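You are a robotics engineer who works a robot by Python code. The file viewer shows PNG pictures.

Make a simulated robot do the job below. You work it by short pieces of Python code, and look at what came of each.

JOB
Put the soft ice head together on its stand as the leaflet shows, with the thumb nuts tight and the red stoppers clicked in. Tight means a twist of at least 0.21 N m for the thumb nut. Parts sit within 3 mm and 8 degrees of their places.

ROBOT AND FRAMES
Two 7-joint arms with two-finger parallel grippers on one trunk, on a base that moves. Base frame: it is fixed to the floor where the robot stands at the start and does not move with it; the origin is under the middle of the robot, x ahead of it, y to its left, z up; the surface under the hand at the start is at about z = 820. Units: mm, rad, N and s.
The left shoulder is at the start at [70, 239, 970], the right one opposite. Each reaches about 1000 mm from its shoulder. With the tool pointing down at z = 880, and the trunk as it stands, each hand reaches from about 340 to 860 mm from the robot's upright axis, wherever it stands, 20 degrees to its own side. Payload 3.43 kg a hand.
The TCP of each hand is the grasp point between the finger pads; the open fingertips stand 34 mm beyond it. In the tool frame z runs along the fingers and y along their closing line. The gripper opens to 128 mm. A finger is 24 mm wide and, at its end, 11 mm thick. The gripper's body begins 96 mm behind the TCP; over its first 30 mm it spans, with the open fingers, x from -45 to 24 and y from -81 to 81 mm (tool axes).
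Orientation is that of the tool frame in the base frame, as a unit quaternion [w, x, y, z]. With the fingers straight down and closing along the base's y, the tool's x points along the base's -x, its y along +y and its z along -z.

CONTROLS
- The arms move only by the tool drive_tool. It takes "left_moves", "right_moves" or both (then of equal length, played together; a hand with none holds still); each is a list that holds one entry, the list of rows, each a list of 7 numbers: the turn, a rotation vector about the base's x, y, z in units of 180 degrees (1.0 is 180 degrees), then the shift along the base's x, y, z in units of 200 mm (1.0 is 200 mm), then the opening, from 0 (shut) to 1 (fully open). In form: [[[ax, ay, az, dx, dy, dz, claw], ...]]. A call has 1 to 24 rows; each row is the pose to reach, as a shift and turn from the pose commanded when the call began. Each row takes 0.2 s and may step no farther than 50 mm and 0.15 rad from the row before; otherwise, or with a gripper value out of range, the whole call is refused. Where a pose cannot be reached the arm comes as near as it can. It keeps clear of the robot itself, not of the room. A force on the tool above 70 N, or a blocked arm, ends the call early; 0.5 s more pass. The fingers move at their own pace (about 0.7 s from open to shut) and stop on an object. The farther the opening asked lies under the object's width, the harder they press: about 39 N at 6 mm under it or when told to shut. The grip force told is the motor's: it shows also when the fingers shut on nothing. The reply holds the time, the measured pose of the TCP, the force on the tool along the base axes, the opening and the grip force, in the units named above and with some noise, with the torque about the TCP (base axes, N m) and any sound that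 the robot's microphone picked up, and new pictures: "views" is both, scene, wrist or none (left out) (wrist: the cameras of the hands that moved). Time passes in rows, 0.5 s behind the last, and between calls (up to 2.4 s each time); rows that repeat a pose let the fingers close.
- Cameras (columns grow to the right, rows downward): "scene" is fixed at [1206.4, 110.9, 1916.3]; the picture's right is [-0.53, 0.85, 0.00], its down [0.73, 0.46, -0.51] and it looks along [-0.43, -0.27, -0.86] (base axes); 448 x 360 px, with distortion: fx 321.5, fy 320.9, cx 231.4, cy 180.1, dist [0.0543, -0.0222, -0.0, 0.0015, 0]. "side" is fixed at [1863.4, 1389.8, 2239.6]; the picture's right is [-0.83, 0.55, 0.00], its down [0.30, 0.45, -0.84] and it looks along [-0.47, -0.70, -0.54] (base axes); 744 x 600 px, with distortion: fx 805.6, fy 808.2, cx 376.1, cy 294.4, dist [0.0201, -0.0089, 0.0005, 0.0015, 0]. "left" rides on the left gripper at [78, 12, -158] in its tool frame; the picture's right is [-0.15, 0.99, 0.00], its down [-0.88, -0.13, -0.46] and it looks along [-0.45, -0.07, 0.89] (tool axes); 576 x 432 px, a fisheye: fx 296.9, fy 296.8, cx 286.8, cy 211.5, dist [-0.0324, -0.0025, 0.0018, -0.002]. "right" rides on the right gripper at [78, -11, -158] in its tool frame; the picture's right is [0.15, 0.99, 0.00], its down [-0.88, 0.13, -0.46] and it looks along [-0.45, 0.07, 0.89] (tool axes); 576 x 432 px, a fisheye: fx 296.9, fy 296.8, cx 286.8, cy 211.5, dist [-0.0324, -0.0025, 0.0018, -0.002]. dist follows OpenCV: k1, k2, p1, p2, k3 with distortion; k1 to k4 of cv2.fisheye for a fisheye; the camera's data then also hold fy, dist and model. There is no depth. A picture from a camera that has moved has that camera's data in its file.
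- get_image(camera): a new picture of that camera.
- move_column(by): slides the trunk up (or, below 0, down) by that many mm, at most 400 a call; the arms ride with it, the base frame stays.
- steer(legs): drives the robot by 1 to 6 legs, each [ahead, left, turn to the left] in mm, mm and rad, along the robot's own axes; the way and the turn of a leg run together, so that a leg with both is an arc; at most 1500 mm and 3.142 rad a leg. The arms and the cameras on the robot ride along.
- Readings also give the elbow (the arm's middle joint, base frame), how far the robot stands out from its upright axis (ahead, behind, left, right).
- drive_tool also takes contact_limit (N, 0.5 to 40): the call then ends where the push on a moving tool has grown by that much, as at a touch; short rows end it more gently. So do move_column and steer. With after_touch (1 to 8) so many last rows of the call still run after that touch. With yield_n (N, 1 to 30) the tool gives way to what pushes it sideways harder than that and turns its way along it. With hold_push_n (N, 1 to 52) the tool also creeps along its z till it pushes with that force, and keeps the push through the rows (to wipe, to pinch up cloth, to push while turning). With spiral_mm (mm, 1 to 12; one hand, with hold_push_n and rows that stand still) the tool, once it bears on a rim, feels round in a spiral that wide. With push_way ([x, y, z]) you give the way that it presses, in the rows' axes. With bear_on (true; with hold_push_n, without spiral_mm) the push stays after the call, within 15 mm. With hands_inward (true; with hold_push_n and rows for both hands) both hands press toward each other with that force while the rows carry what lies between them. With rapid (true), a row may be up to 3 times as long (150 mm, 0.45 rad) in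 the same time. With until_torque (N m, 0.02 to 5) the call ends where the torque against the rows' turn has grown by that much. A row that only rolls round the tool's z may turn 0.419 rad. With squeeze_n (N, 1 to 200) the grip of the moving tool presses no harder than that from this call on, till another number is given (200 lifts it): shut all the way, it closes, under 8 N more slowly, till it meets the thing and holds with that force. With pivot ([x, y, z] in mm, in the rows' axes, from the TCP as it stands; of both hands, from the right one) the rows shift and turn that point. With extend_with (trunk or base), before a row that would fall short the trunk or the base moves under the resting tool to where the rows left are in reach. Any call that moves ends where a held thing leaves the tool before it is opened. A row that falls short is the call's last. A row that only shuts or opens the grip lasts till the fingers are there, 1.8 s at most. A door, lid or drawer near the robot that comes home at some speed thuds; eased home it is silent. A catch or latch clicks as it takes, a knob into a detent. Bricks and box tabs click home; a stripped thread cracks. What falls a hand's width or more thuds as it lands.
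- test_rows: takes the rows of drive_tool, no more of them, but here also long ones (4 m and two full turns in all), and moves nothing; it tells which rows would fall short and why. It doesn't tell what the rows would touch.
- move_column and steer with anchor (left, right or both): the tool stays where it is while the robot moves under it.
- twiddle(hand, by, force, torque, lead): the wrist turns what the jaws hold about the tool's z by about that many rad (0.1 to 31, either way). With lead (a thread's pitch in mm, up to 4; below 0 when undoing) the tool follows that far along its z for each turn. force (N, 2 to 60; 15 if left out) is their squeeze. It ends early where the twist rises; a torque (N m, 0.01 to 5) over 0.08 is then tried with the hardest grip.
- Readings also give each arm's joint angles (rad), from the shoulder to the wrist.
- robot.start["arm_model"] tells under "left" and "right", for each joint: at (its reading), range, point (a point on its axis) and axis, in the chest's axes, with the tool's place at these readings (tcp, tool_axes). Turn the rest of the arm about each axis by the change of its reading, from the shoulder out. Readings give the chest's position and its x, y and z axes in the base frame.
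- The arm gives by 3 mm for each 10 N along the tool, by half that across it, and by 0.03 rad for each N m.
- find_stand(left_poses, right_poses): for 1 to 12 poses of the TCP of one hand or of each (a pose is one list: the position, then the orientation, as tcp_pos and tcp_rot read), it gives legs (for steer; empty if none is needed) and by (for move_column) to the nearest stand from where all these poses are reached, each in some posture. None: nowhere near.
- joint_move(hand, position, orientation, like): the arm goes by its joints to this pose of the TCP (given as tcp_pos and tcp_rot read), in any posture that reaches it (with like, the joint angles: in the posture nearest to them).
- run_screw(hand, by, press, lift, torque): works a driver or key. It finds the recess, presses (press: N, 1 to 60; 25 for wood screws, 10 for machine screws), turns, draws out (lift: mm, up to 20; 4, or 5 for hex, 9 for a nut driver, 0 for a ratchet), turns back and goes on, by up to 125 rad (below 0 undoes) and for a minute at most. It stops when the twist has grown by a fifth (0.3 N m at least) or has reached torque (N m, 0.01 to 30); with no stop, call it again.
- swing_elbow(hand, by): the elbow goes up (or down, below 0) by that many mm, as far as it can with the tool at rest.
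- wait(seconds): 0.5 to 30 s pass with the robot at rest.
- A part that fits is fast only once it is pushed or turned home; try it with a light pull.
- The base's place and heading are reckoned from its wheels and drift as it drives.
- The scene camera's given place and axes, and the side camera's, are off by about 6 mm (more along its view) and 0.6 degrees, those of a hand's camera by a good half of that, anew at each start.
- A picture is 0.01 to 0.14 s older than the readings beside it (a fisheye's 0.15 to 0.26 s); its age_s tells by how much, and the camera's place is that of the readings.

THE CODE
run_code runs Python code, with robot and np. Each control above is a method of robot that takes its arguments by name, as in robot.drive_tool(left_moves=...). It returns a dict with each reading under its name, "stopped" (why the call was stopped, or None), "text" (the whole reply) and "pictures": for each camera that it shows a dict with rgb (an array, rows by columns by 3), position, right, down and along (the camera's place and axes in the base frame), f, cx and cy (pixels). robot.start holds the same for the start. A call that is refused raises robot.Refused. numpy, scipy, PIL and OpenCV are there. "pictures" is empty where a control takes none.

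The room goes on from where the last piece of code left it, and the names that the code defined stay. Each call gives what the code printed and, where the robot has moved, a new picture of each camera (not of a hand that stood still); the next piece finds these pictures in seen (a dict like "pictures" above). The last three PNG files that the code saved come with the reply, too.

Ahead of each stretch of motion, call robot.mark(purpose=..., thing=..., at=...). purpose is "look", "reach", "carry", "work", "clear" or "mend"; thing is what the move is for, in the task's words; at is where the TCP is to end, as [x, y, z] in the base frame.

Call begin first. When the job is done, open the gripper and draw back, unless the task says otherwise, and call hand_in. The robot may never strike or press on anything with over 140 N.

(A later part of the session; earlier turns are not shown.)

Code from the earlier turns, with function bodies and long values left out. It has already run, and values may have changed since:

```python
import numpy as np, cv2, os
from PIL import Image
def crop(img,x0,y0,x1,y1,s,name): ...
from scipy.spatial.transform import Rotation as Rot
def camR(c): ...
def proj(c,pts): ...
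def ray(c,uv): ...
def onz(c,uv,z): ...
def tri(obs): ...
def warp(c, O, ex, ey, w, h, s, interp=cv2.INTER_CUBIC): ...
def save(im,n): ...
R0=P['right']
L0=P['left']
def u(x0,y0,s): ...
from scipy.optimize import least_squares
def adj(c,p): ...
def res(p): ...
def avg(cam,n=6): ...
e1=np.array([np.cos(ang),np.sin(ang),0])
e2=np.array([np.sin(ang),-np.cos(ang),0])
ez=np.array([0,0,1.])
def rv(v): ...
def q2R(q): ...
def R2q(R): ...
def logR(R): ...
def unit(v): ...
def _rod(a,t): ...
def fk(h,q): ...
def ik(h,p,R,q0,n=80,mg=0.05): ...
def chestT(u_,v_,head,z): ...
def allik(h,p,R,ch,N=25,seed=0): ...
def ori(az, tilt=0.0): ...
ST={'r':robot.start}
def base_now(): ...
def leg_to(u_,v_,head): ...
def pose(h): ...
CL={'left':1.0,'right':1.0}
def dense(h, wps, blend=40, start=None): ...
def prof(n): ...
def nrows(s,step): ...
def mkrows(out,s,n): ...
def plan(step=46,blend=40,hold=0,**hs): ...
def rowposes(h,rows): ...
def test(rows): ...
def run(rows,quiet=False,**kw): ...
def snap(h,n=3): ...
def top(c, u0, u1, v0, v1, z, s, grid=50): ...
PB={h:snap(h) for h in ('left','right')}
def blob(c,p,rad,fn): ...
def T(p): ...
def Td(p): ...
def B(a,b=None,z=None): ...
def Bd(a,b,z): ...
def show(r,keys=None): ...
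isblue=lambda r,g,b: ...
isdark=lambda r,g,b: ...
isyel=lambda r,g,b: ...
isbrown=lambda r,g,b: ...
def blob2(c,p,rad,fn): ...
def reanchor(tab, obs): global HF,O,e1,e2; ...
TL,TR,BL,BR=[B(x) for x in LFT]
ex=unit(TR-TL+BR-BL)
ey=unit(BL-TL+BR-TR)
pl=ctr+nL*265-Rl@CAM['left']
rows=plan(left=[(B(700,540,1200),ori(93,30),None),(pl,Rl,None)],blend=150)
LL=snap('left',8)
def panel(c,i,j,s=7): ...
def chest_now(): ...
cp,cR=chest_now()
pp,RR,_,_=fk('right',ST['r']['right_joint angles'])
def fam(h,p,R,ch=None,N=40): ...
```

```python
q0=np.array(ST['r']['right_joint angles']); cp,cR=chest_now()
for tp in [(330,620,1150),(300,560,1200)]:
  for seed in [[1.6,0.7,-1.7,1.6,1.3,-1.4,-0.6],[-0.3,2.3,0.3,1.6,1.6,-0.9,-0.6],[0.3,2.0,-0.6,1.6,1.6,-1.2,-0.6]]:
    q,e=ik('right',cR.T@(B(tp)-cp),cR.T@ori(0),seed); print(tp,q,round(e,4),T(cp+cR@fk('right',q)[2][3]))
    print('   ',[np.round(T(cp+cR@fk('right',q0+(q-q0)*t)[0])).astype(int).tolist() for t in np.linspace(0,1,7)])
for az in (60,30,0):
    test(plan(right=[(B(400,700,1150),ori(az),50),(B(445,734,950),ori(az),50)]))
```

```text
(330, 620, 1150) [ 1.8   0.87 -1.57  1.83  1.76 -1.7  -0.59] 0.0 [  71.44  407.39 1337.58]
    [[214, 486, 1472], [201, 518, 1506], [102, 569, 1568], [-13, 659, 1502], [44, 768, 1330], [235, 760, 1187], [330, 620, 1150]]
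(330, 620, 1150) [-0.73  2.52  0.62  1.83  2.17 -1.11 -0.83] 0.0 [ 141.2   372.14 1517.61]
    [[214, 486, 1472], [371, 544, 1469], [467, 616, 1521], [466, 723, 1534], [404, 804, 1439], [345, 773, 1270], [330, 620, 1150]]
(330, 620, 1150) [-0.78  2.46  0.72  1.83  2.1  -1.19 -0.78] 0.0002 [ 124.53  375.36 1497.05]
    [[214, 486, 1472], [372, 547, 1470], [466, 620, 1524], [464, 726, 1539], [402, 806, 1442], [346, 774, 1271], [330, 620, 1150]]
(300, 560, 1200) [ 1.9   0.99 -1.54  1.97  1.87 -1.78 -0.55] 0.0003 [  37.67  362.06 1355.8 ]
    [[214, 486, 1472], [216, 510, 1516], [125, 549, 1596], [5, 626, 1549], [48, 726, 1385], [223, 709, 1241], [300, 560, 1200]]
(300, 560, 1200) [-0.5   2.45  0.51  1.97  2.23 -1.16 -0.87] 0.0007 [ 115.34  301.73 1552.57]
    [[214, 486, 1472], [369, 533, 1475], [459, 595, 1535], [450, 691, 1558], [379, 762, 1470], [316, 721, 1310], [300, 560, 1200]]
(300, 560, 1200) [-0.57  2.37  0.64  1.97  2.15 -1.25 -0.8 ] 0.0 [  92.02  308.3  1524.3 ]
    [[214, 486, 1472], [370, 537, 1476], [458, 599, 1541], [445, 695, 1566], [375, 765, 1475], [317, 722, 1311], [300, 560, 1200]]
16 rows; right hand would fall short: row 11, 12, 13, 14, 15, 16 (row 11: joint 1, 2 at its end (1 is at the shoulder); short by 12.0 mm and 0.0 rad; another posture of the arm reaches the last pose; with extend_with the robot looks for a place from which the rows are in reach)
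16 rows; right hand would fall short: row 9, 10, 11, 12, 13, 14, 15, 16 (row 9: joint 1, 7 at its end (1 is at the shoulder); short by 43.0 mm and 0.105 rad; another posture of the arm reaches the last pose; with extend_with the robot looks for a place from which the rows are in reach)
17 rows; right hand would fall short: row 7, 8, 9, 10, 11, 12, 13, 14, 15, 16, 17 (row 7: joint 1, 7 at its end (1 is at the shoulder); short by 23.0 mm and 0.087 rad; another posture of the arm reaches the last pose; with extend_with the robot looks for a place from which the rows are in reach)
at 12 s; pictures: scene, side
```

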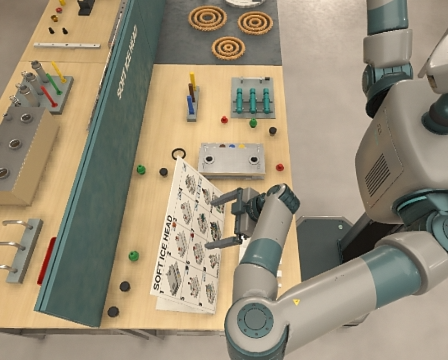

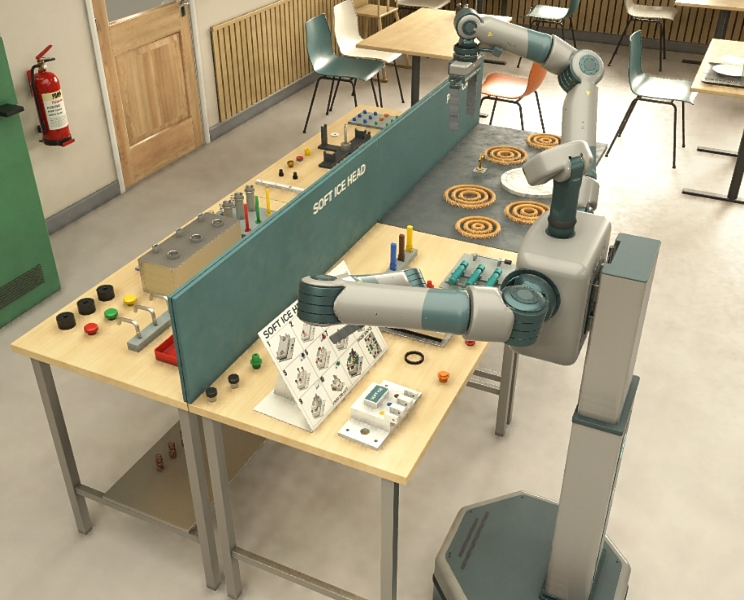

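```python
robot.mark(purpose='reach',thing='orange bearings',at=B(445,734,930).tolist())
try:
    r=show(robot.joint_move(hand='right',position=B(330,620,1150).tolist(),orientation=R2q(ori(0)),like=[1.8,0.87,-1.57,1.83,1.76,-1.7,-0.59]))
    RC=snap('right')
except robot.Refused as e: print(e)
rows=plan(right=[(B(430,725,1020),None,None),(B(445,734,940),ori(0),50)],left=[(B(660,450,1040),ori(92,15),None),(B(594,366,940),ori(90),50)],blend=80); test(rows)
```

```text
t 18.8 stopped: None
left: T=[ 721.4  589.2 1033.1] F=[-0.5  0.2  0.2] M=[-0.03  0.04 -0.02] w=128.1 g=0.0 q=[1.724, 0.515, -2.0, 2.438, -2.508, 1.534, -1.141] el=[1042.  499. 1315.]
right: T=[ 330.6  619.8 1149.6] F=[ 0.1 -0.2 -0.9] M=[-0.04 -0.    0.01] w=127.9 g=0.1 q=[1.773, 0.873, -1.527, 1.848, 1.751, -1.723, -0.581] el=[  68.  405. 1330.]
9 rows; every row is in reach
at 19 s; pictures: scene, right, side
```

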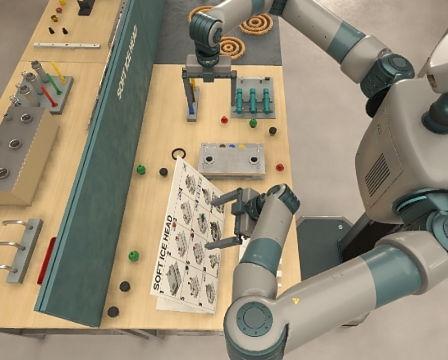

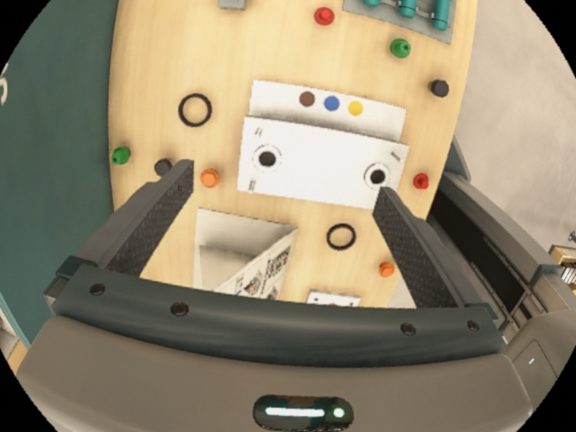

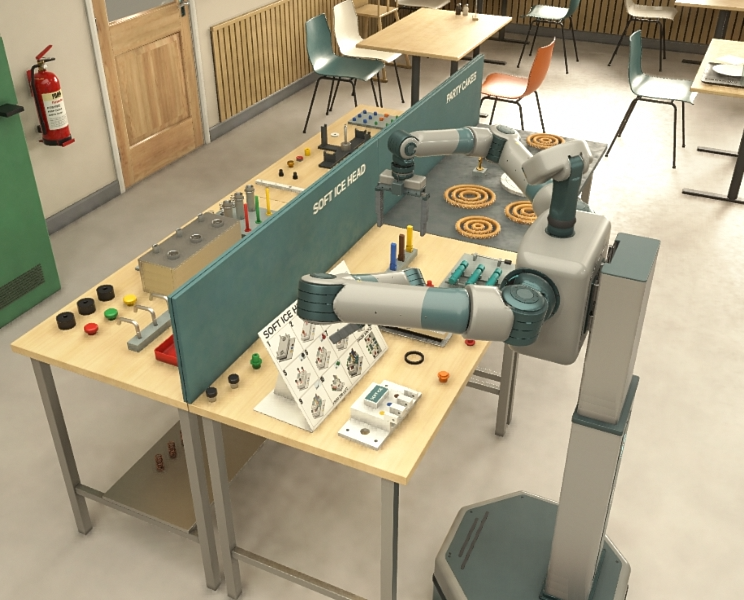

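```python
robot.mark(purpose='reach',thing='orange bearings',at=B(445,734,920).tolist())
rows=plan(right=[(B(435,730,1020),None,70),(B(445,734,920),ori(0),48)],left=[(B(660,450,1040),ori(92,15),None),(B(594,366,920),ori(90),48)],blend=80)
run(rows)
L1=snap('left');R1=snap('right')
def zoom(c,p,half=60,s=6):
    x,y=proj(c,p); x0=int(max(0,min(576-2*half,x-half))); y0=int(max(0,min(432-2*half,y-half)))
    m=np.array(Image.fromarray(c['rgb'][y0:y0+2*half,x0:x0+2*half]).resize((2*half*s,2*half*s),Image.BICUBIC)); return m,u(x0,y0,s)
zl,ul=zoom(L1,B(594,366,860),70,5); zr,ur=zoom(R1,B(445,734,860),70,5)
save(np.hstack([zl,zr]),'a.png')
```

```text
t 21.1 stopped: None
left: T=[594.4 364.9 919.4] F=[-0.5 -0.2 -0.3] M=[ 0.02 -0.01 -0.01] w=48.1 g=0.1 q=[1.471, 0.119, -1.866, 2.318, -1.864, 1.421, -0.904] el=[ 875.  538. 1218.]
right: T=[445.7 733.6 922.7] F=[0.4 0.1 0.1] M=[0.   0.   0.02] w=47.9 g=0.1 q=[1.442, 0.497, -1.646, 1.405, 1.473, -1.414, -0.651] el=[ 203.  500. 1215.]
["left joints allow a turn about the tool's z of: [2.269, -4.014]", "right joints allow a turn about the tool's z of: [3.665, -2.269]"]
at 21 s; pictures: scene, right, left, side, a.png
```

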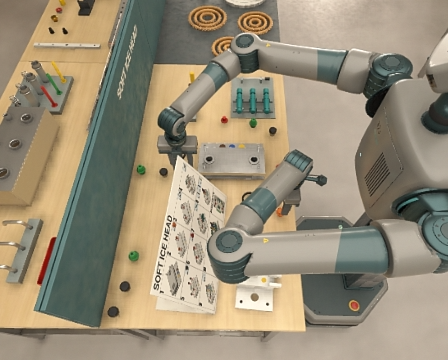

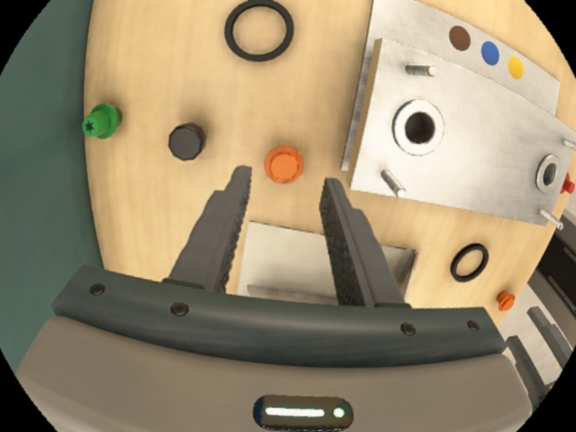

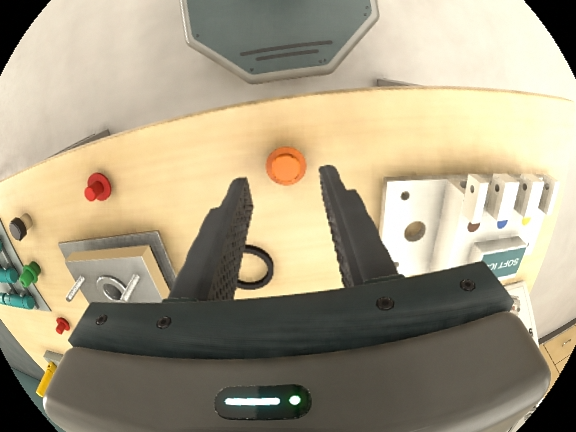

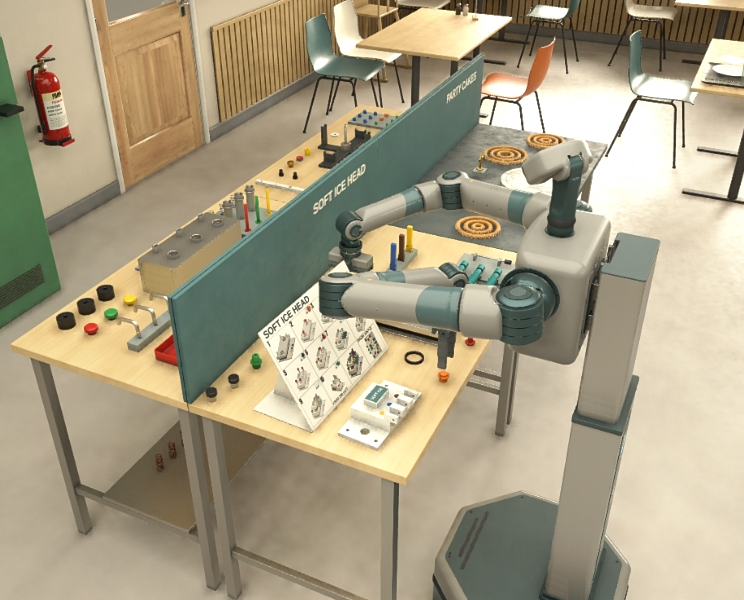

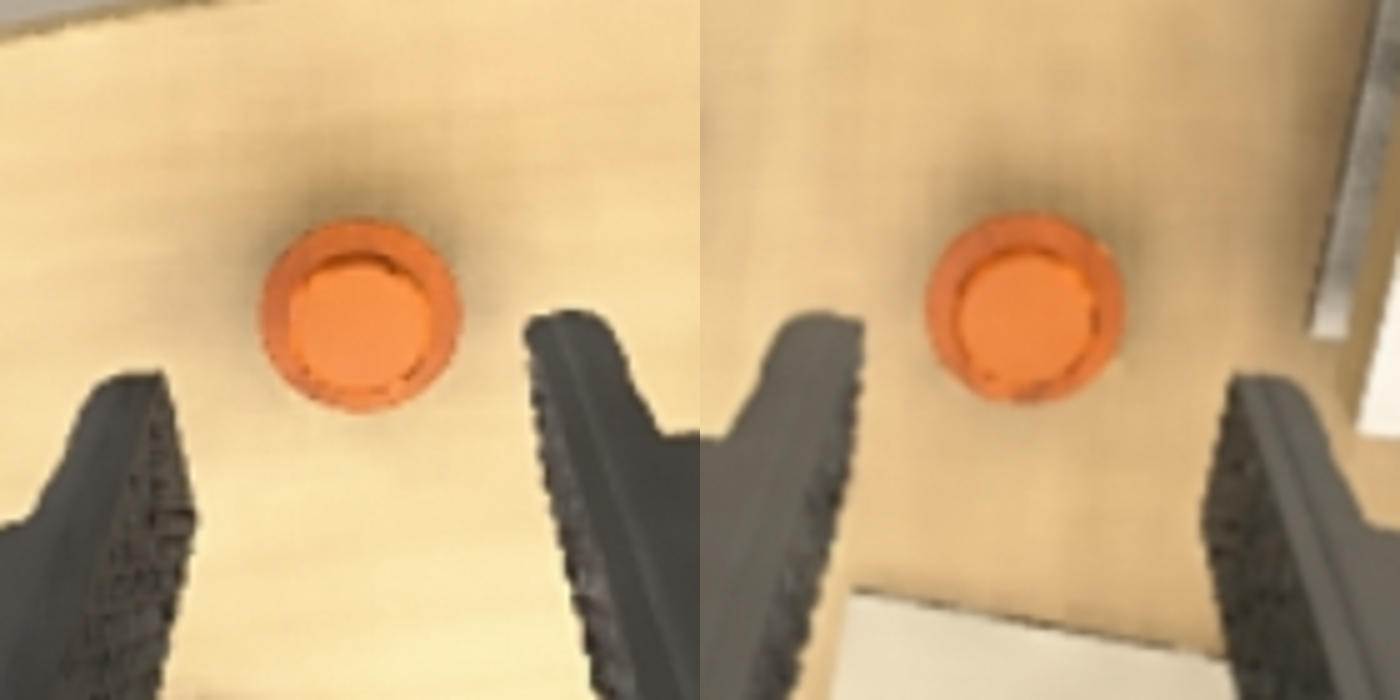

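```python
def camtool(h):
    s=1 if h=='left' else -1
    return None
# tool pose belonging to a picture, from the fixed nominal mount
MOUNT={}
for h in ('left','right'):
    c=robot.start['pictures'][h]; p=np.array(robot.start[h+'_tcp_pos']); R=q2R(robot.start[h+'_tcp_rot'])
    ms=[]
    for c,pr in [(c,(p,R)),({'left':L1,'right':R1}[h],pose(h))]:
        ms.append((pr[1].T@(c['position']-pr[0]),pr[1].T@camR(c).T)); print(h,ms[-1][0],np.round(ms[-1][1].T,4).tolist())
    MOUNT[h]=(np.mean([m[0] for m in ms],0),Rot.from_matrix([m[1] for m in ms]).mean().as_matrix())
def toolof(c,h):
    t,Rm=MOUNT[h]; R=camR(c).T@Rm.T; U,_,Vt=np.linalg.svd(R); R=U@Vt; return np.array(c['position'])-R@t,R
for h,c,uu,obs in [('left',L1,ul,{(12,-24):(162,370),(-12,-24):(197,517),(12,24):(524,325)}),('right',R1,ur,{(12,24):(531,377),(-12,24):(500,520),(12,-24):(165,322)})]:
    p,R=toolof(c,h)
    for (x,y),o in obs.items(): print(h,x,y,proj(c,p+R@[x,y,34]),np.array(uu(*o)))
crop(L0['rgb'],150,140,430,260,5,'a.png');crop(R0['rgb'],150,140,430,260,5,'b.png')
rs=[robot.get_image(camera='left')['pictures']['left'] for i in range(6)]
print(np.array([r['position'] for r in rs])); print(np.round([r['along'] for r in rs],4).tolist())
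```

```text
left [  78.5    12.52 -157.68] [[-0.1459, 0.9893, 0.0006], [-0.8811, -0.1297, -0.4548], [-0.4497, -0.0668, 0.8907]]
left [  76.21   12.93 -158.94] [[-0.1461, 0.9892, 0.0016], [-0.8821, -0.1295, -0.4528], [-0.4478, -0.0676, 0.8915]]
right [  78.02  -12.38 -157.67] [[0.146, 0.9893, 0.0018], [-0.88, 0.1307, -0.4567], [-0.452, 0.0651, 0.8896]]
right [  78.7   -13.59 -157.33] [[0.1479, 0.989, 0.0007], [-0.8805, 0.132, -0.4553], [-0.4503, 0.0667, 0.8904]]
left 12 -24 [248.4  175.57] [246.  176.6]
left -12 -24 [254.91 206.36] [253. 206.]
left 12 24 [317.45 165.91] [318.4 167.6]
right 12 24 [325.98 176.71] [324.8 178. ]
right -12 24 [319.38 207.45] [318.6 206.6]
right 12 -24 [256.82 166.92] [251.6 167. ]
[[ 677.    81.6 1077.9]
 [ 677.    81.6 1077.9]
 [ 677.    81.6 1077.9]
 [ 677.    81.6 1077.9]
 [ 677.    81.6 1077.9]
 [ 677.    81.6 1077.9]]
[[0.1955, -0.414, -0.889], [0.1955, -0.414, -0.889], [0.1955, -0.414, -0.889], [0.1955, -0.414, -0.889], [0.1955, -0.414, -0.889], [0.1955, -0.414, -0.889]]
at 21 s; pictures: a.png, b.png
```

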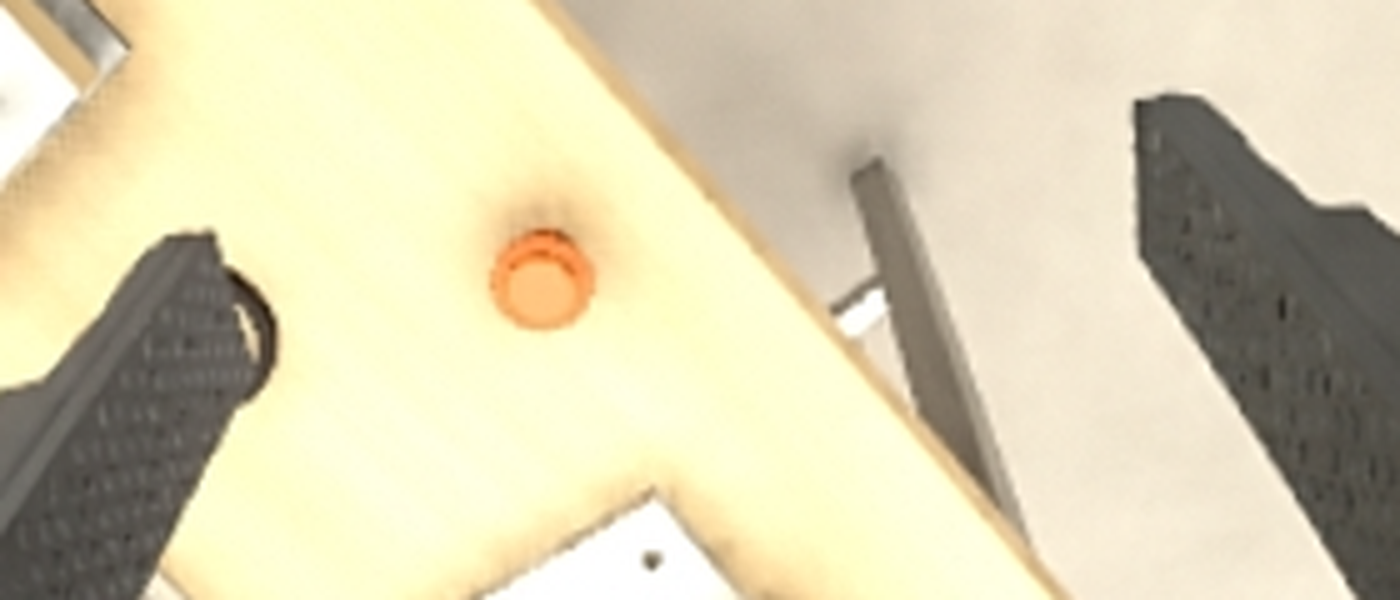

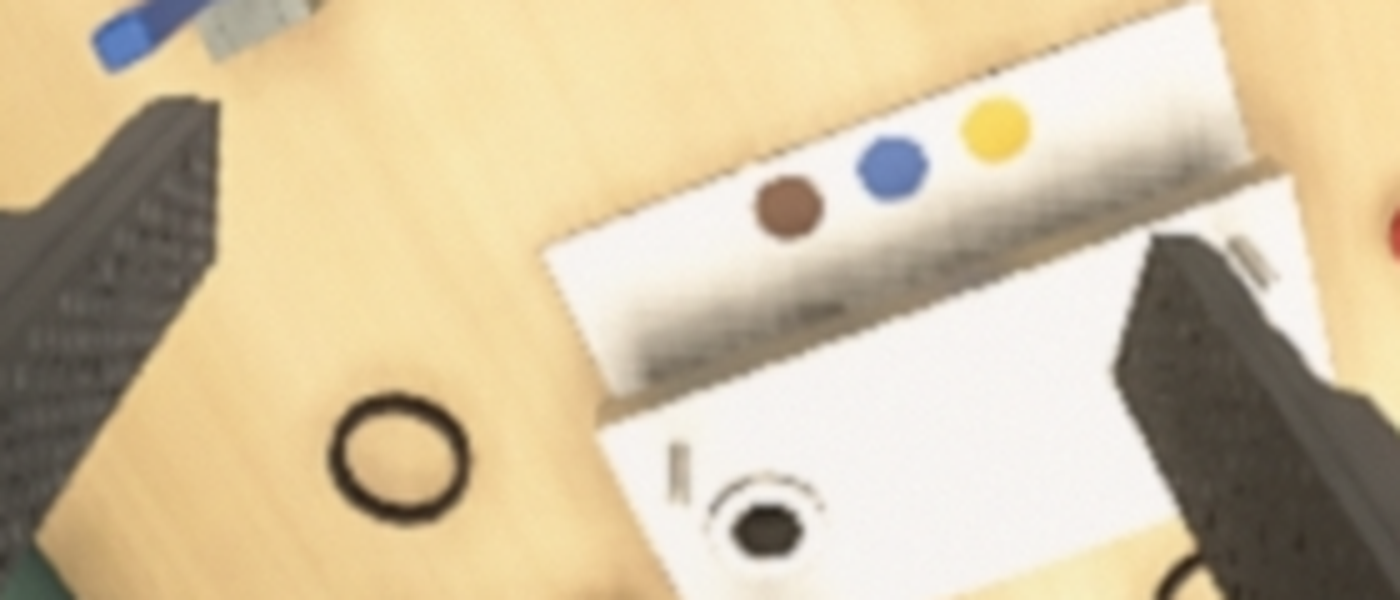

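```python
for h,s in (('left',1),('right',-1)):
    a=np.arcsin(0.146); b=np.radians(27.08)
    rt=np.array([-s*np.sin(a),np.cos(a),0]); rad=np.array([np.cos(a),s*np.sin(a),0])
    al=-np.sin(b)*rad+np.cos(b)*np.array([0,0,1.]); dn=np.cross(al,rt)
    MOUNT[h]=(np.array([78.1,11.5*s,-158]),np.array([rt,dn,al]).T); print(np.round(MOUNT[h][1].T,4).tolist())
for nm,c,h,ref in [('L0',L0,'left',robot.start['left_tcp_pos']),('R0',R0,'right',robot.start['right_tcp_pos']),('LB',PB['left'],'left',[928.6,-165.3,1418.9]),('RB',PB['right'],'right',[462.3,-307.9,1469.6]),('LL',LL,'left',B(721.3,589.2,1033.1)),('RC',RC,'right',B(330.6,619.8,1149.6)),('L1',L1,'left',pose('left')[0]),('R1',R1,'right',pose('right')[0]),('seenL',seen['left'] if 'left' in seen else L1,'left',pose('left')[0])]:
    p,R=toolof(c,h); print(nm,T(p),'diff in tool axes',R.T@(p-ref),np.degrees(logR(R@pose(h)[1].T)) if nm[-1]=='1' else '')
print(pose('left')[1],ST['r']['left_tcp_rot'])
```

```text
[[-0.146, 0.9893, 0.0], [-0.8808, -0.13, -0.4552], [-0.4504, -0.0665, 0.8904]]
[[0.146, 0.9893, 0.0], [-0.8808, 0.13, -0.4552], [-0.4504, 0.0665, 0.8904]]
L0 [ 524.15  255.7  1119.93] diff in tool axes [0.5  0.95 0.37] 
R0 [ 145.82  564.38 1169.59] diff in tool axes [-0.38 -1.12  0.21] 
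LB [ 678.88  633.93 1419.78] diff in tool axes [-0.93 -0.08 -0.88] 
RB [ 211.57  491.46 1468.99] diff in tool axes [ 0.29 -0.67  0.61] 
LL [ 721.17  589.42 1032.44] diff in tool axes [ 0.3  -0.12  0.62] 
RC [ 328.89  619.24 1150.18] diff in tool axes [ 1.71  0.57 -0.59] 
L1 [595.68 366.33 920.13] diff in tool axes [-1.43  1.23 -0.73] [ 0.1   0.15 -0.01]
R1 [445.09 735.69 922.03] diff in tool axes [ 0.6  -2.05  0.67] [-0.03 -0.03  0.11]
seenL [595.68 366.33 920.13] diff in tool axes [-1.43  1.23 -0.73] 
[[-0.56  0.83  0.  ]
 [ 0.83  0.56 -0.01]
 [-0.01 -0.   -1.  ]] [0.002, 0.47, 0.883, -0.002]
at 21 s; pictures: none, as the robot has not moved
```

```python
from scipy.ndimage import map_coordinates, gaussian_filter1d
def sample(c,pts):
    uv=proj(c,pts); im=np.asarray(c['rgb'],float)
    return np.stack([map_coordinates(im[...,k],[uv[...,1],uv[...,0]],order=1,mode='nearest') for k in range(3)],-1)
def circ(c,p,r,dr=4,w=(1,1,1),sign=1,ax=None,arc=(0,360),it=3,fixr=False,band=False):
    # edge of a circle about p in the plane (a,b); sign=+1: w-weighted colour rises outward; band: darkest line
    a,b=(e1,e2) if ax is None else ax; p=np.array(p,float)
    th=np.radians(np.linspace(arc[0],arc[1],72,endpoint=False)); dirs=np.cos(th)[:,None]*a+np.sin(th)[:,None]*b
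    for k in range(it):
        rr=np.arange(r-dr,r+dr+.01,0.1); g=sample(c,p+dirs[:,None,:]*rr[None,:,None])@np.array(w,float)
        if band:
            wt=np.clip(np.minimum(g[:,:3].mean(1),g[:,-3:].mean(1))[:,None]*0.85-g,0,None); st=wt.max(1); re=(wt*rr).sum(1)/(wt.sum(1)+1e-9)
        else:
            dg=gaussian_filter1d(g,5,axis=1,order=1,mode='nearest')*sign; st=dg.max(1); wt=np.clip(dg-0.6*st[:,None],0,None); re=(wt*rr).sum(1)/(wt.sum(1)+1e-9)
        ok=st>0.35*np.median(st); X=re*np.cos(th); Y=re*np.sin(th)
        f=lambda q:(np.hypot(X-q[0],Y-q[1])-(r if fixr else q[2]))[ok]
        s=least_squares(f,[0,0,r],loss='cauchy',f_scale=0.3); p=p+s.x[0]*a+s.x[1]*b
        if not fixr: r=s.x[2]
    return p,r,np.median(np.abs(s.fun))
VIEWS={'LB':('left',PB['left']),'RB':('right',PB['right']),'LL':('left',LL),'RC':('right',RC),'L1':('left',L1),'R1':('right',R1)}
FE={'blue':((291.3,550.3,824),12,dict(w=(1,0,0))),'brown':((291.3,590.5,824),12,dict()),'yellow':((291.3,510,824),12,dict(w=(0,0,1))),
'ring1':((331.5,773.5,823),26,dict(band=True,dr=7)),'ring2':((535,481,823),26,dict(band=True,dr=7)),
'holeF':((386.5,640,873),11.5,dict()),'holeN':((386.5,460,873),11.5,dict()),
'or1':((594.5,366,838),15,dict(w=(0,1,1))),'or2':((444.6,734.4,838),15,dict(w=(0,1,1))),
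'red1':((148,586.4,828),15,dict(w=(0,1,0))),'red2':((395.3,355.2,828),15,dict(w=(0,1,0)))}
vis={'LB':'blue brown yellow ring1 ring2 holeF holeN or1','RB':'blue brown yellow ring1 ring2 holeF holeN or1 or2 red1','LL':'ring1','RC':'blue brown yellow ring1 ring2 holeF holeN or2 red1','L1':'or1 red2','R1':'blue brown yellow ring1 ring2 holeF holeN or2'}
OBS=[]
for v,(h,c) in VIEWS.items():
    for k in vis[v].split():
        p0,r0,kw=FE[k]; p,r,e=circ(c,B(p0),r0,**kw); print(v,k,T(p),round(r,1),round(e,2)); OBS.append((v,k,proj(c,p)))
```

```text
LB blue [290.8  552.16 824.  ] 12.5 0.27
LB brown [290.78 592.18 824.  ] 12.3 0.23
LB yellow [290.94 511.89 824.  ] 12.1 0.17
LB ring1 [332.14 772.63 823.  ] 25.7 0.17
LB ring2 [535.08 481.05 823.  ] 25.7 0.12
LB holeF [386.39 640.43 873.  ] 12.3 0.28
LB holeN [385.9  463.89 873.  ] 12.4 0.3
LB or1 [594.06 367.13 838.  ] 17.3 0.39
RB blue [291.28 550.97 824.  ] 11.9 0.28
RB brown [290.93 591.23 824.  ] 12.0 0.25
RB yellow [291.46 510.39 824.  ] 11.7 0.09
RB ring1 [331.14 772.15 823.  ] 25.6 0.11
RB ring2 [535.89 480.38 823.  ] 25.6 0.13
RB holeF [386.57 639.48 873.  ] 11.8 0.22
RB holeN [387.34 462.91 873.  ] 12.0 0.19
RB or1 [596.43 365.69 838.  ] 17.4 0.38
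RB or2 [444.82 734.49 838.  ] 17.2 0.4
RB red1 [148.24 586.72 828.  ] 15.6 0.21
LL ring1 [332.03 772.42 823.  ] 25.5 0.26
RC blue [290.07 551.76 824.  ] 12.6 0.13
RC brown [289.91 592.42 824.  ] 12.7 0.15
RC yellow [290.22 511.22 824.  ] 12.6 0.11
RC ring1 [330.39 774.99 823.  ] 25.9 0.09
RC ring2 [535.69 481.42 823.  ] 25.9 0.14
RC holeF [386.5  641.16 873.  ] 12.7 0.23
RC holeN [387.13 462.46 873.  ] 12.6 0.14
RC or2 [444.91 736.93 838.  ] 17.7 0.37
RC red1 [146.43 588.15 828.  ] 16.1 0.16
L1 or1 [594.39 366.65 838.  ] 17.5 0.12
L1 red2 [393.89 356.41 828.  ] 16.6 0.29
R1 blue [291.14 554.6  824.  ] 12.8 0.06
R1 brown [291.05 594.87 824.  ] 12.8 0.04
R1 yellow [291.27 514.3  824.  ] 12.6 0.05
R1 ring1 [331.78 776.55 823.  ] 25.7 0.05
R1 ring2 [534.44 486.4  823.  ] 25.6 0.16
R1 holeF [386.92 643.17 873.  ] 13.0 0.1
R1 holeN [387.17 466.45 873.  ] 12.3 0.22
R1 or2 [447.68 737.18 838.  ] 14.8 0.51
at 21 s; pictures: none, as the robot has not moved
```

```python
READ={'LB':np.array([928.6,-165.3,1418.9]),'RB':np.array([462.3,-307.9,1469.6]),'LL':B(721.3,589.2,1033.1),'RC':B(330.6,619.8,1149.6),'L1':pose('left')[0],'R1':pose('right')[0]}
uo=u(150,140,5)
FING=[('left',(12,-24.05),ul(162,370)),('left',(-12,-24.05),ul(197,517)),('left',(12,24.05),ul(524,325)),
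('right',(12,23.95),ur(531,377)),('right',(-12,23.95),ur(500,520)),('right',(12,-23.95),ur(165,322)),
('left',(12,-64),uo(215,232)),('left',(12,64),uo(1133,101)),('left',(-12,64),uo(1139,255)),
('right',(12,-64),uo(219,101)),('right',(-12,-64),uo(214,259)),('right',(12,64),uo(1152,235)),('right',(-12,64),uo(1114,372))]
INTR={k:L0[k] for k in ('f','fy','cx','cy','dist','model')}
def mkcam(h,p,R,m,rgb=None):
    t,Rm=MOUNT[h]; Rc=R@rv(m[:3])@Rm
    return dict(INTR,position=p+R@(t+m[3:6]),right=Rc[:,0],down=Rc[:,1],along=Rc[:,2],rgb=rgb,tool=(p,R),hand=h)
def BA(alpha=None,skip=('or1','or2','red1','red2'),verbose=True):
    obs=[o for o in OBS if o[1] not in skip]; ks=sorted({o[1] for o in obs}); vs=sorted({o[0] for o in obs})
    TP={v:toolof(VIEWS[v][1],VIEWS[v][0]) for v in vs}; X0=np.array([B(FE[k][0]) for k in ks]); n=len(ks)
    def res(x):
        M={'left':x[:6],'right':x[6:12]}; al=x[12] if alpha is None else alpha; X=X0+x[15:15+3*n].reshape(-1,3); r=[]
        C={v:mkcam(VIEWS[v][0],TP[v][0]+al*(READ[v]-TP[v][0]),TP[v][1],M[VIEWS[v][0]]) for v in vs}
        for v,k,uv in obs: r+=list((proj(C[v],X[ks.index(k)])-uv)/0.3)
        for h,(fx,fy),uv in FING: r+=list((proj(mkcam(h,np.zeros(3),np.eye(3),M[h]),[fx+np.sign(fx)*x[13],fy+np.sign(fy)*x[14],34])-uv)/0.8)
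        for h in M: r+=list(M[h][:3]/0.005)+list(M[h][3:]/2.5)
        r+=list(x[15:]/10)+[x[12]/10]
        return np.array(r)
    s=least_squares(res,np.zeros(15+3*n),x_scale=np.r_[[.005]*3,[2]*3,[.005]*3,[2]*3,1,1,1,[2]*(3*n)],loss='soft_l1'); x=s.x
    print('alpha',alpha,round(x[12],2),'cost',round(s.cost,1),'L',np.degrees(x[:3]),x[3:6],'R',np.degrees(x[6:9]),x[9:12],x[13:15])
    X={k:X0[i]+x[15+3*i:18+3*i] for i,k in enumerate(ks)}
    if verbose:
        print({k:np.round(T(v),1).tolist() for k,v in X.items()})
        for v in vs: print(v,[(o[1],np.round(s.fun[2*i:2*i+2]*.3,1).tolist()) for i,o in enumerate(obs) if o[0]==v])
        print(np.round(s.fun[2*len(obs):2*len(obs)+2*len(FING)]*.8,1))
    return {'left':x[:6],'right':x[6:12]},X
for a in (0,1,None): MC,XL=BA(a,verbose=a is None)
```

```text
alpha 0 -0.0 cost 24.0 L [-0.1  -0.11  0.23] [ 0.38  1.22 -0.21] R [ 0.14 -0.    0.11] [0.19 1.5  1.16] [-0.45  1.88]
alpha 1 0.0 cost 15.0 L [-0.06 -0.18  0.21] [0.23 1.32 0.8 ] R [-0.01 -0.    0.02] [-0.73  0.72  3.07] [-0.55  1.52]
alpha None 1.33 cost 14.3 L [-0.04 -0.21  0.2 ] [0.2  1.35 1.08] R [-0.06  0.   -0.01] [-1.05  0.47  3.68] [-0.59  1.42]
{'blue': [293.3, 552.0, 822.5], 'brown': [293.2, 592.2, 822.6], 'holeF': [388.6, 640.6, 872.1], 'holeN': [389.0, 463.9, 871.4], 'ring1': [333.8, 772.8, 823.0], 'ring2': [537.4, 481.7, 819.7], 'yellow': [293.4, 511.6, 822.3]}
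LB [('blue', [-0.0, -0.0]), ('brown', [0.0, 0.1]), ('yellow', [-0.1, -0.0]), ('ring1', [-0.1, 0.2]), ('ring2', [0.1, -0.0]), ('holeF', [0.0, 0.1]), ('holeN', [0.1, -0.1])]
LL [('ring1', [0.0, -0.2])]
R1 [('blue', [-0.0, -0.0]), ('brown', [-0.0, -0.1]), ('yellow', [-0.0, 0.0]), ('ring1', [-0.0, -0.3]), ('ring2', [0.0, 0.4]), ('holeF', [-0.0, 0.0]), ('holeN', [0.1, 0.2])]
RB [('blue', [-0.0, -0.0]), ('brown', [0.0, -0.0]), ('yellow', [-0.1, -0.0]), ('ring1', [0.2, 0.2]), ('ring2', [-0.3, -0.1]), ('holeF', [0.0, 0.1]), ('holeN', [-0.1, -0.1])]
RC [('blue', [-0.0, 0.1]), ('brown', [0.1, 0.1]), ('yellow', [-0.0, 0.0]), ('ring1', [0.3, 0.5]), ('ring2', [-0.0, -0.5]), ('holeF', [0.2, -0.1]), ('holeN', [-0.3, -0.4])]
[ 0.1  0.7 -0.5  0.6  1.1 -0.8  0.5 -0.6  0.4  0.5 -0.6  0.1  0.3  0.1 -0.3  0.1 -0.4 -0.8  0.4  0.6  0.7 -0.7 -0.4 -0.5 -1.   0.3]
at 21 s; pictures: none, as the robot has not moved
```

```python
MC,XL=BA(1,verbose=False)
RAW={}
def cal(h,c,p=None):
    R=toolof(c,h)[1]; return mkcam(h,pose(h)[0] if p is None else p,R,MC[h],c['rgb'])
CV={v:cal(h,c,READ[v]) for v,(h,c) in VIEWS.items()}
def look(h,name=None,n=3):
    c=snap(h,n); cc=cal(h,c); cc['raw']=c
    if name: CV[name]=cc
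    return cc
def side(c,p,w=70,z0=815,z1=875,s=8,ticks=True,a=None):
    # upright plane through p, facing the camera
    if a is None: d=np.array(c['position'])-p; d[2]=0; a=np.cross(ez,unit(d))
    m=warp(c,np.r_[p[:2],z1]-a*w/2,a,-ez,w,z1-z0,s).copy()
    if ticks:
        for z in range(int(np.ceil(z0/5))*5,int(z1),5):
            y=int(round((z1-z)*s)); cv2.line(m,(0,y),(12 if z%10 else 20,y),(0,0,255))
            if z%10==0: cv2.putText(m,str(z),(22,y+4),0,0.45,(0,0,255),1)
    return m
def wire(c,m,uu_inv,rings,col=(0,0,255)):
    for p,r,ax in rings:
        a,b=ax; th=np.linspace(0,2*np.pi,60); uv=uu_inv(proj(c,p+r*(np.cos(th)[:,None]*a+np.sin(th)[:,None]*b)))
        for q in uv: cv2.circle(m,(int(round(q[0])),int(round(q[1]))),1,col,-1)
    return m
def zw(c,p,half=30,s=10,rings=(),pts=()):
    x,y=proj(c,p); x0=int(max(0,min(c['rgb'].shape[1]-2*half,x-half))); y0=int(max(0,min(c['rgb'].shape[0]-2*half,y-half)))
    m=np.array(Image.fromarray(c['rgb'][y0:y0+2*half,x0:x0+2*half]).resize((int(2*half*s),int(2*half*s)),Image.BICUBIC))
    inv=lambda uv:(uv-[x0,y0]+.5)*s-.5
    wire(c,m,inv,[(r[0],r[1],(e1,e2) if len(r)<3 else r[2]) for r in rings])
    for q in pts:
        a=inv(proj(c,q)); cv2.drawMarker(m,(int(round(a[0])),int(round(a[1]))),(255,0,255),cv2.MARKER_CROSS,9,1)
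    return m
for v,k,z in [('L1','or1',838),('R1','or2',838),('RC','or2',838),('RB','or2',838),('LB','or1',838)]:
    p,r,e=circ(CV[v],B(*FE[k][0][:2],z),17.3,w=(0,1,1),dr=2.5); print(v,k,T(p),r,e)
print({k:np.round(T(v),1).tolist() for k,v in XL.items()})
o1=B(595.5,366.5,838); o2=B(446.5,734.5,838)
save(np.vstack([np.hstack([zw(CV['R1'],o1,15,16),zw(CV['RC'],o1,15,16),zw(CV['R1'],XL['holeF'],40,6)]),np.hstack([zw(CV['L1'],XL['holeN'],30,8),zw(CV['LL'],XL['holeF'],20,12),zw(CV['L1'],B(395,355,835),20,12)])]),'a.png')
```

```text
alpha 1 0.0 cost 15.0 L [-0.06 -0.18  0.21] [0.23 1.32 0.8 ] R [-0.01 -0.    0.02] [-0.73  0.72  3.07] [-0.55  1.52]
L1 or1 [594.49 365.28 838.  ] 17.410455645483015 0.11348172685990043
R1 or2 [445.6  735.96 838.  ] 17.285319329416325 0.1179252242253348
RC or2 [445.71 735.87 838.  ] 17.561190503546946 0.30353496957186366
RB or2 [445.18 734.08 838.  ] 17.303304719900243 0.23887609139158883
LB or1 [597.34 368.63 838.  ] 17.26235809171684 0.36786321616028417
{'blue': [292.6, 551.8, 821.7], 'brown': [292.4, 592.1, 821.7], 'holeF': [388.2, 640.7, 871.2], 'holeN': [388.7, 463.6, 870.9], 'ring1': [333.1, 773.5, 822.0], 'ring2': [537.4, 481.5, 819.0], 'yellow': [292.7, 511.4, 821.5]}
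at 21 s; pictures: a.png
```

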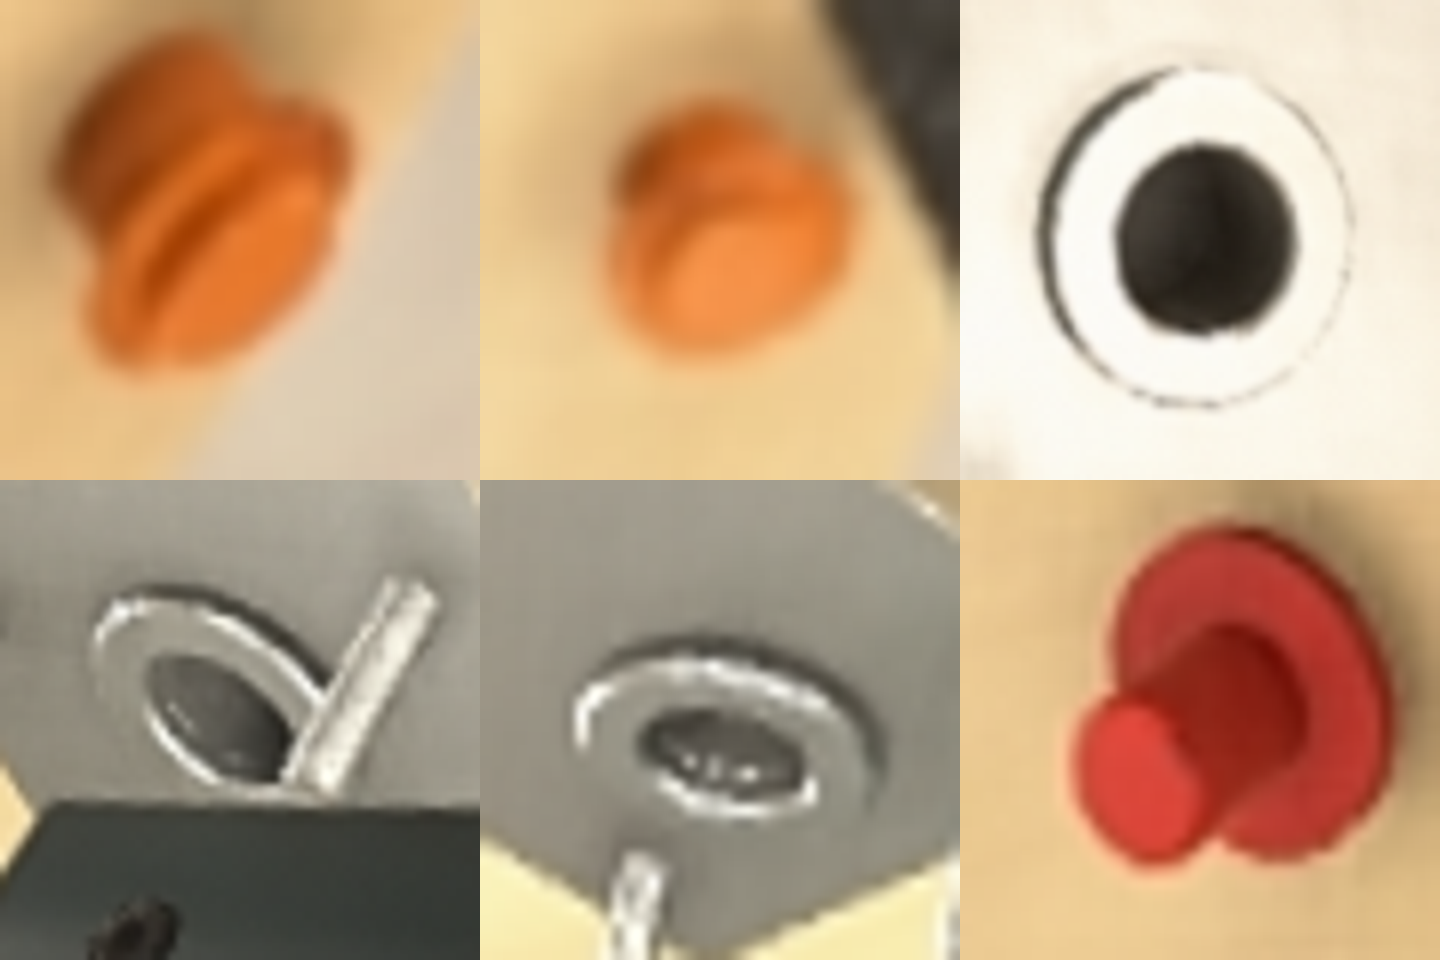

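```python
def rays(c,U,V):
    x=(U-c['cx'])/c['f']; y=(V-c['cy'])/c['fy']; td=np.hypot(x,y)+1e-12; th=td.copy(); d=c['dist']
    for i in range(12): th=td/(1+d[0]*th**2+d[1]*th**4+d[2]*th**6+d[3]*th**8)
    return np.stack([x/td*np.sin(th),y/td*np.sin(th),np.cos(th)],-1)@camR(c)
def sdf_rev(cpos,D,p,axis,segs):
    # least distance outside a stack of cone pieces (h0,h1,r0,r1), seen along rays D
    best=np.full(D.shape[:-1],1e9); o=cpos-p
    for h0,h1,r0,r1 in segs:
        for t in np.linspace(0,1,max(3,int(abs(h1-h0)*1.5))):
            h=h0+(h1-h0)*t; r=r0+(r1-r0)*t; lam=(h-o@axis)/(D@axis); q=o+D*lam[...,None]-h*axis
            n=np.linalg.norm(q,axis=-1)+1e-9; qn=q/n[...,None]
            k=1/np.sqrt(1+((qn*D).sum(-1)/(D@axis))**2)
            best=np.minimum(best,(n-r)*k)
    return best
def patch(c,p,half,af):
    x,y=np.round(proj(c,p)).astype(int); U,V=np.meshgrid(np.arange(max(0,x-half),min(575,x+half)),np.arange(max(0,y-half),min(431,y+half)))
    im=c['rgb'][V,U].astype(float); return c,rays(c,U.astype(float),V.astype(float)),af(im[...,0],im[...,1],im[...,2]),np.linalg.norm(c['position']-p)/297
def silfit(pats,model,x0,prior):
    x0=np.array(x0,float)
    def res(x):
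        r=[]
        for i,(c,D,A,mm) in enumerate(pats):
            p,axis,segs=model(x,i); s=sdf_rev(c['position'],D,p,axis,segs); r.append((1/(1+np.exp(np.clip(s/(0.45*mm),-30,30)))-A).ravel()/0.15)
        return np.concatenate(r+[(x-x0)/np.array(prior)])
    s=least_squares(res,x0,diff_step=None,loss='soft_l1',max_nfev=25); return s.x,s.cost
def a_or(r,g,b):
    q=(r-g)/(r+1); bg=np.median(np.r_[q[0],q[-1],q[:,0],q[:,-1]]); return np.clip((q-bg-0.03)/(0.47-bg-0.03),0,1)
pats=[patch(CV['R1'],o1-5*ez,15,a_or),patch(CV['RC'],o1-5*ez,14,a_or),patch(CV['L1'],o1,26,a_or),patch(CV['RB'],o1-5*ez,12,a_or)]
def m_or(x,i):
    return B(x[0]+x[7+2*i],x[1]+x[8+2*i],820),ez,[(0,x[2],x[5],x[5]),(x[2],x[3],x[6],x[6]),(x[3],x[4],12,12)]
x,cst=silfit(pats,m_or,[595,366,16,19,23,12,17.3]+[0]*8,[5,5,5,5,5,3,3]+[2]*8); print(x,cst)
save(np.hstack([zw(c,o1-5*ez,hf,240/hf,rings=[(m_or(x,i)[0]+h*ez,r) for h,r in [(0,x[5]),(x[2],x[6]),(x[3],x[6]),(x[4],12)]]) for i,((c,_,_,_),hf) in enumerate(zip(pats[:3],(15,15,30)))]),'a.png')
```

```text
[594.77 367.19  16.44  18.27  23.16  11.86  16.91  -1.04   4.8    0.96   0.5   -0.32  -1.99   0.33  -0.79] 672.2551169020398
at 21 s; pictures: a.png
```

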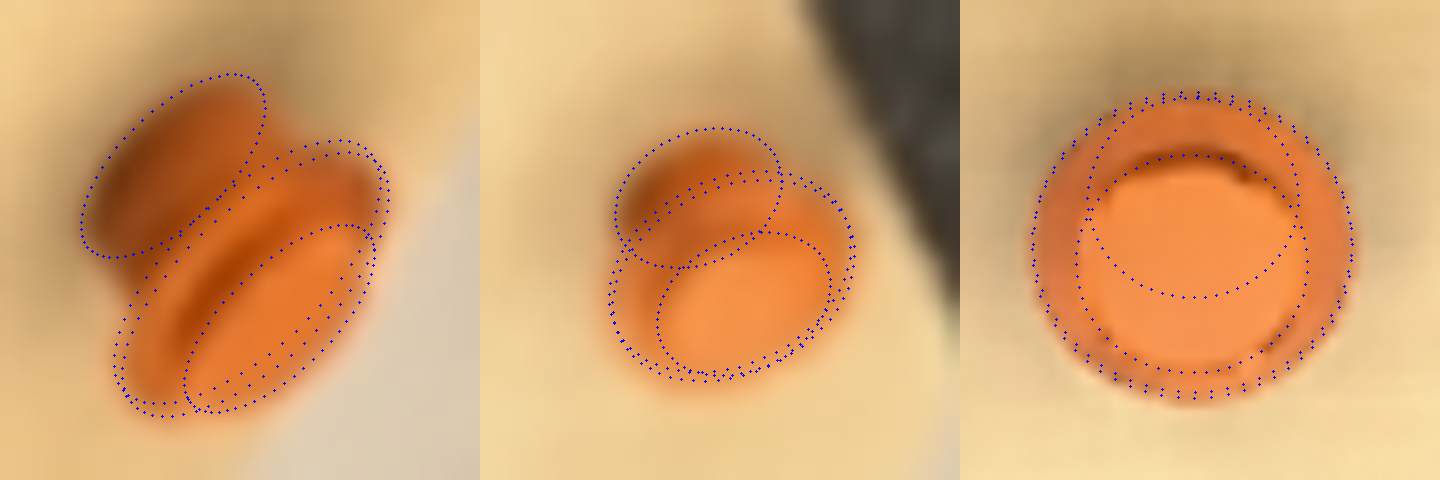

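```python
def soft(rows,k=2):
    # split the last row so that the hand arrives gently
    out={}
    for h,v in rows.items():
        a=np.array(v[-2]) if len(v)>1 else np.r_[np.zeros(6),CL[h]]; b=np.array(v[-1])
        fr={1:[1],2:[.78,1],3:[.6,.88,1]}[k]
        out[h]=v[:-1]+[list(map(float,a+(b-a)*f)) for f in fr]
    return out
robot.mark(purpose='reach',thing='orange bearings',at=B(445.6,736,871.5).tolist())
rows=soft(plan(step=18,left=[(B(594.5,365.3,895),None,31),(B(594.5,365.3,871.5),ori(90),31)],right=[(B(445.6,736,895),None,31),(B(445.6,736,871.5),ori(0),31)],blend=10))
r=run(rows)
a=look('left','L2');b=look('right','R2')
save(np.hstack([zw(a,B(594.5,365.3,838),45,7),zw(b,B(445.6,736,838),45,7)]),'a.png')
```

```text
t 22.6 stopped: None
left: T=[595.  366.1 874.3] F=[ 1.8  0.5 11.3] M=[-0.06  0.06  0.02] w=31.0 g=0.3 q=[1.395, 0.122, -1.939, 2.258, -1.96, 1.395, -0.937] el=[ 877.  531. 1184.]
right: T=[444.8 736.5 874.7] F=[-0.9 -0.4  9.3] M=[ 0.04 -0.06  0.02] w=31.0 g=0.0 q=[1.377, 0.475, -1.674, 1.342, 1.438, -1.34, -0.681] el=[ 210.  502. 1192.]
["left joints allow a turn about the tool's z of: [2.443, -4.189]", "right joints allow a turn about the tool's z of: [3.665, -2.269]"]
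at 23 s; pictures: scene, right, left, side, a.png
```

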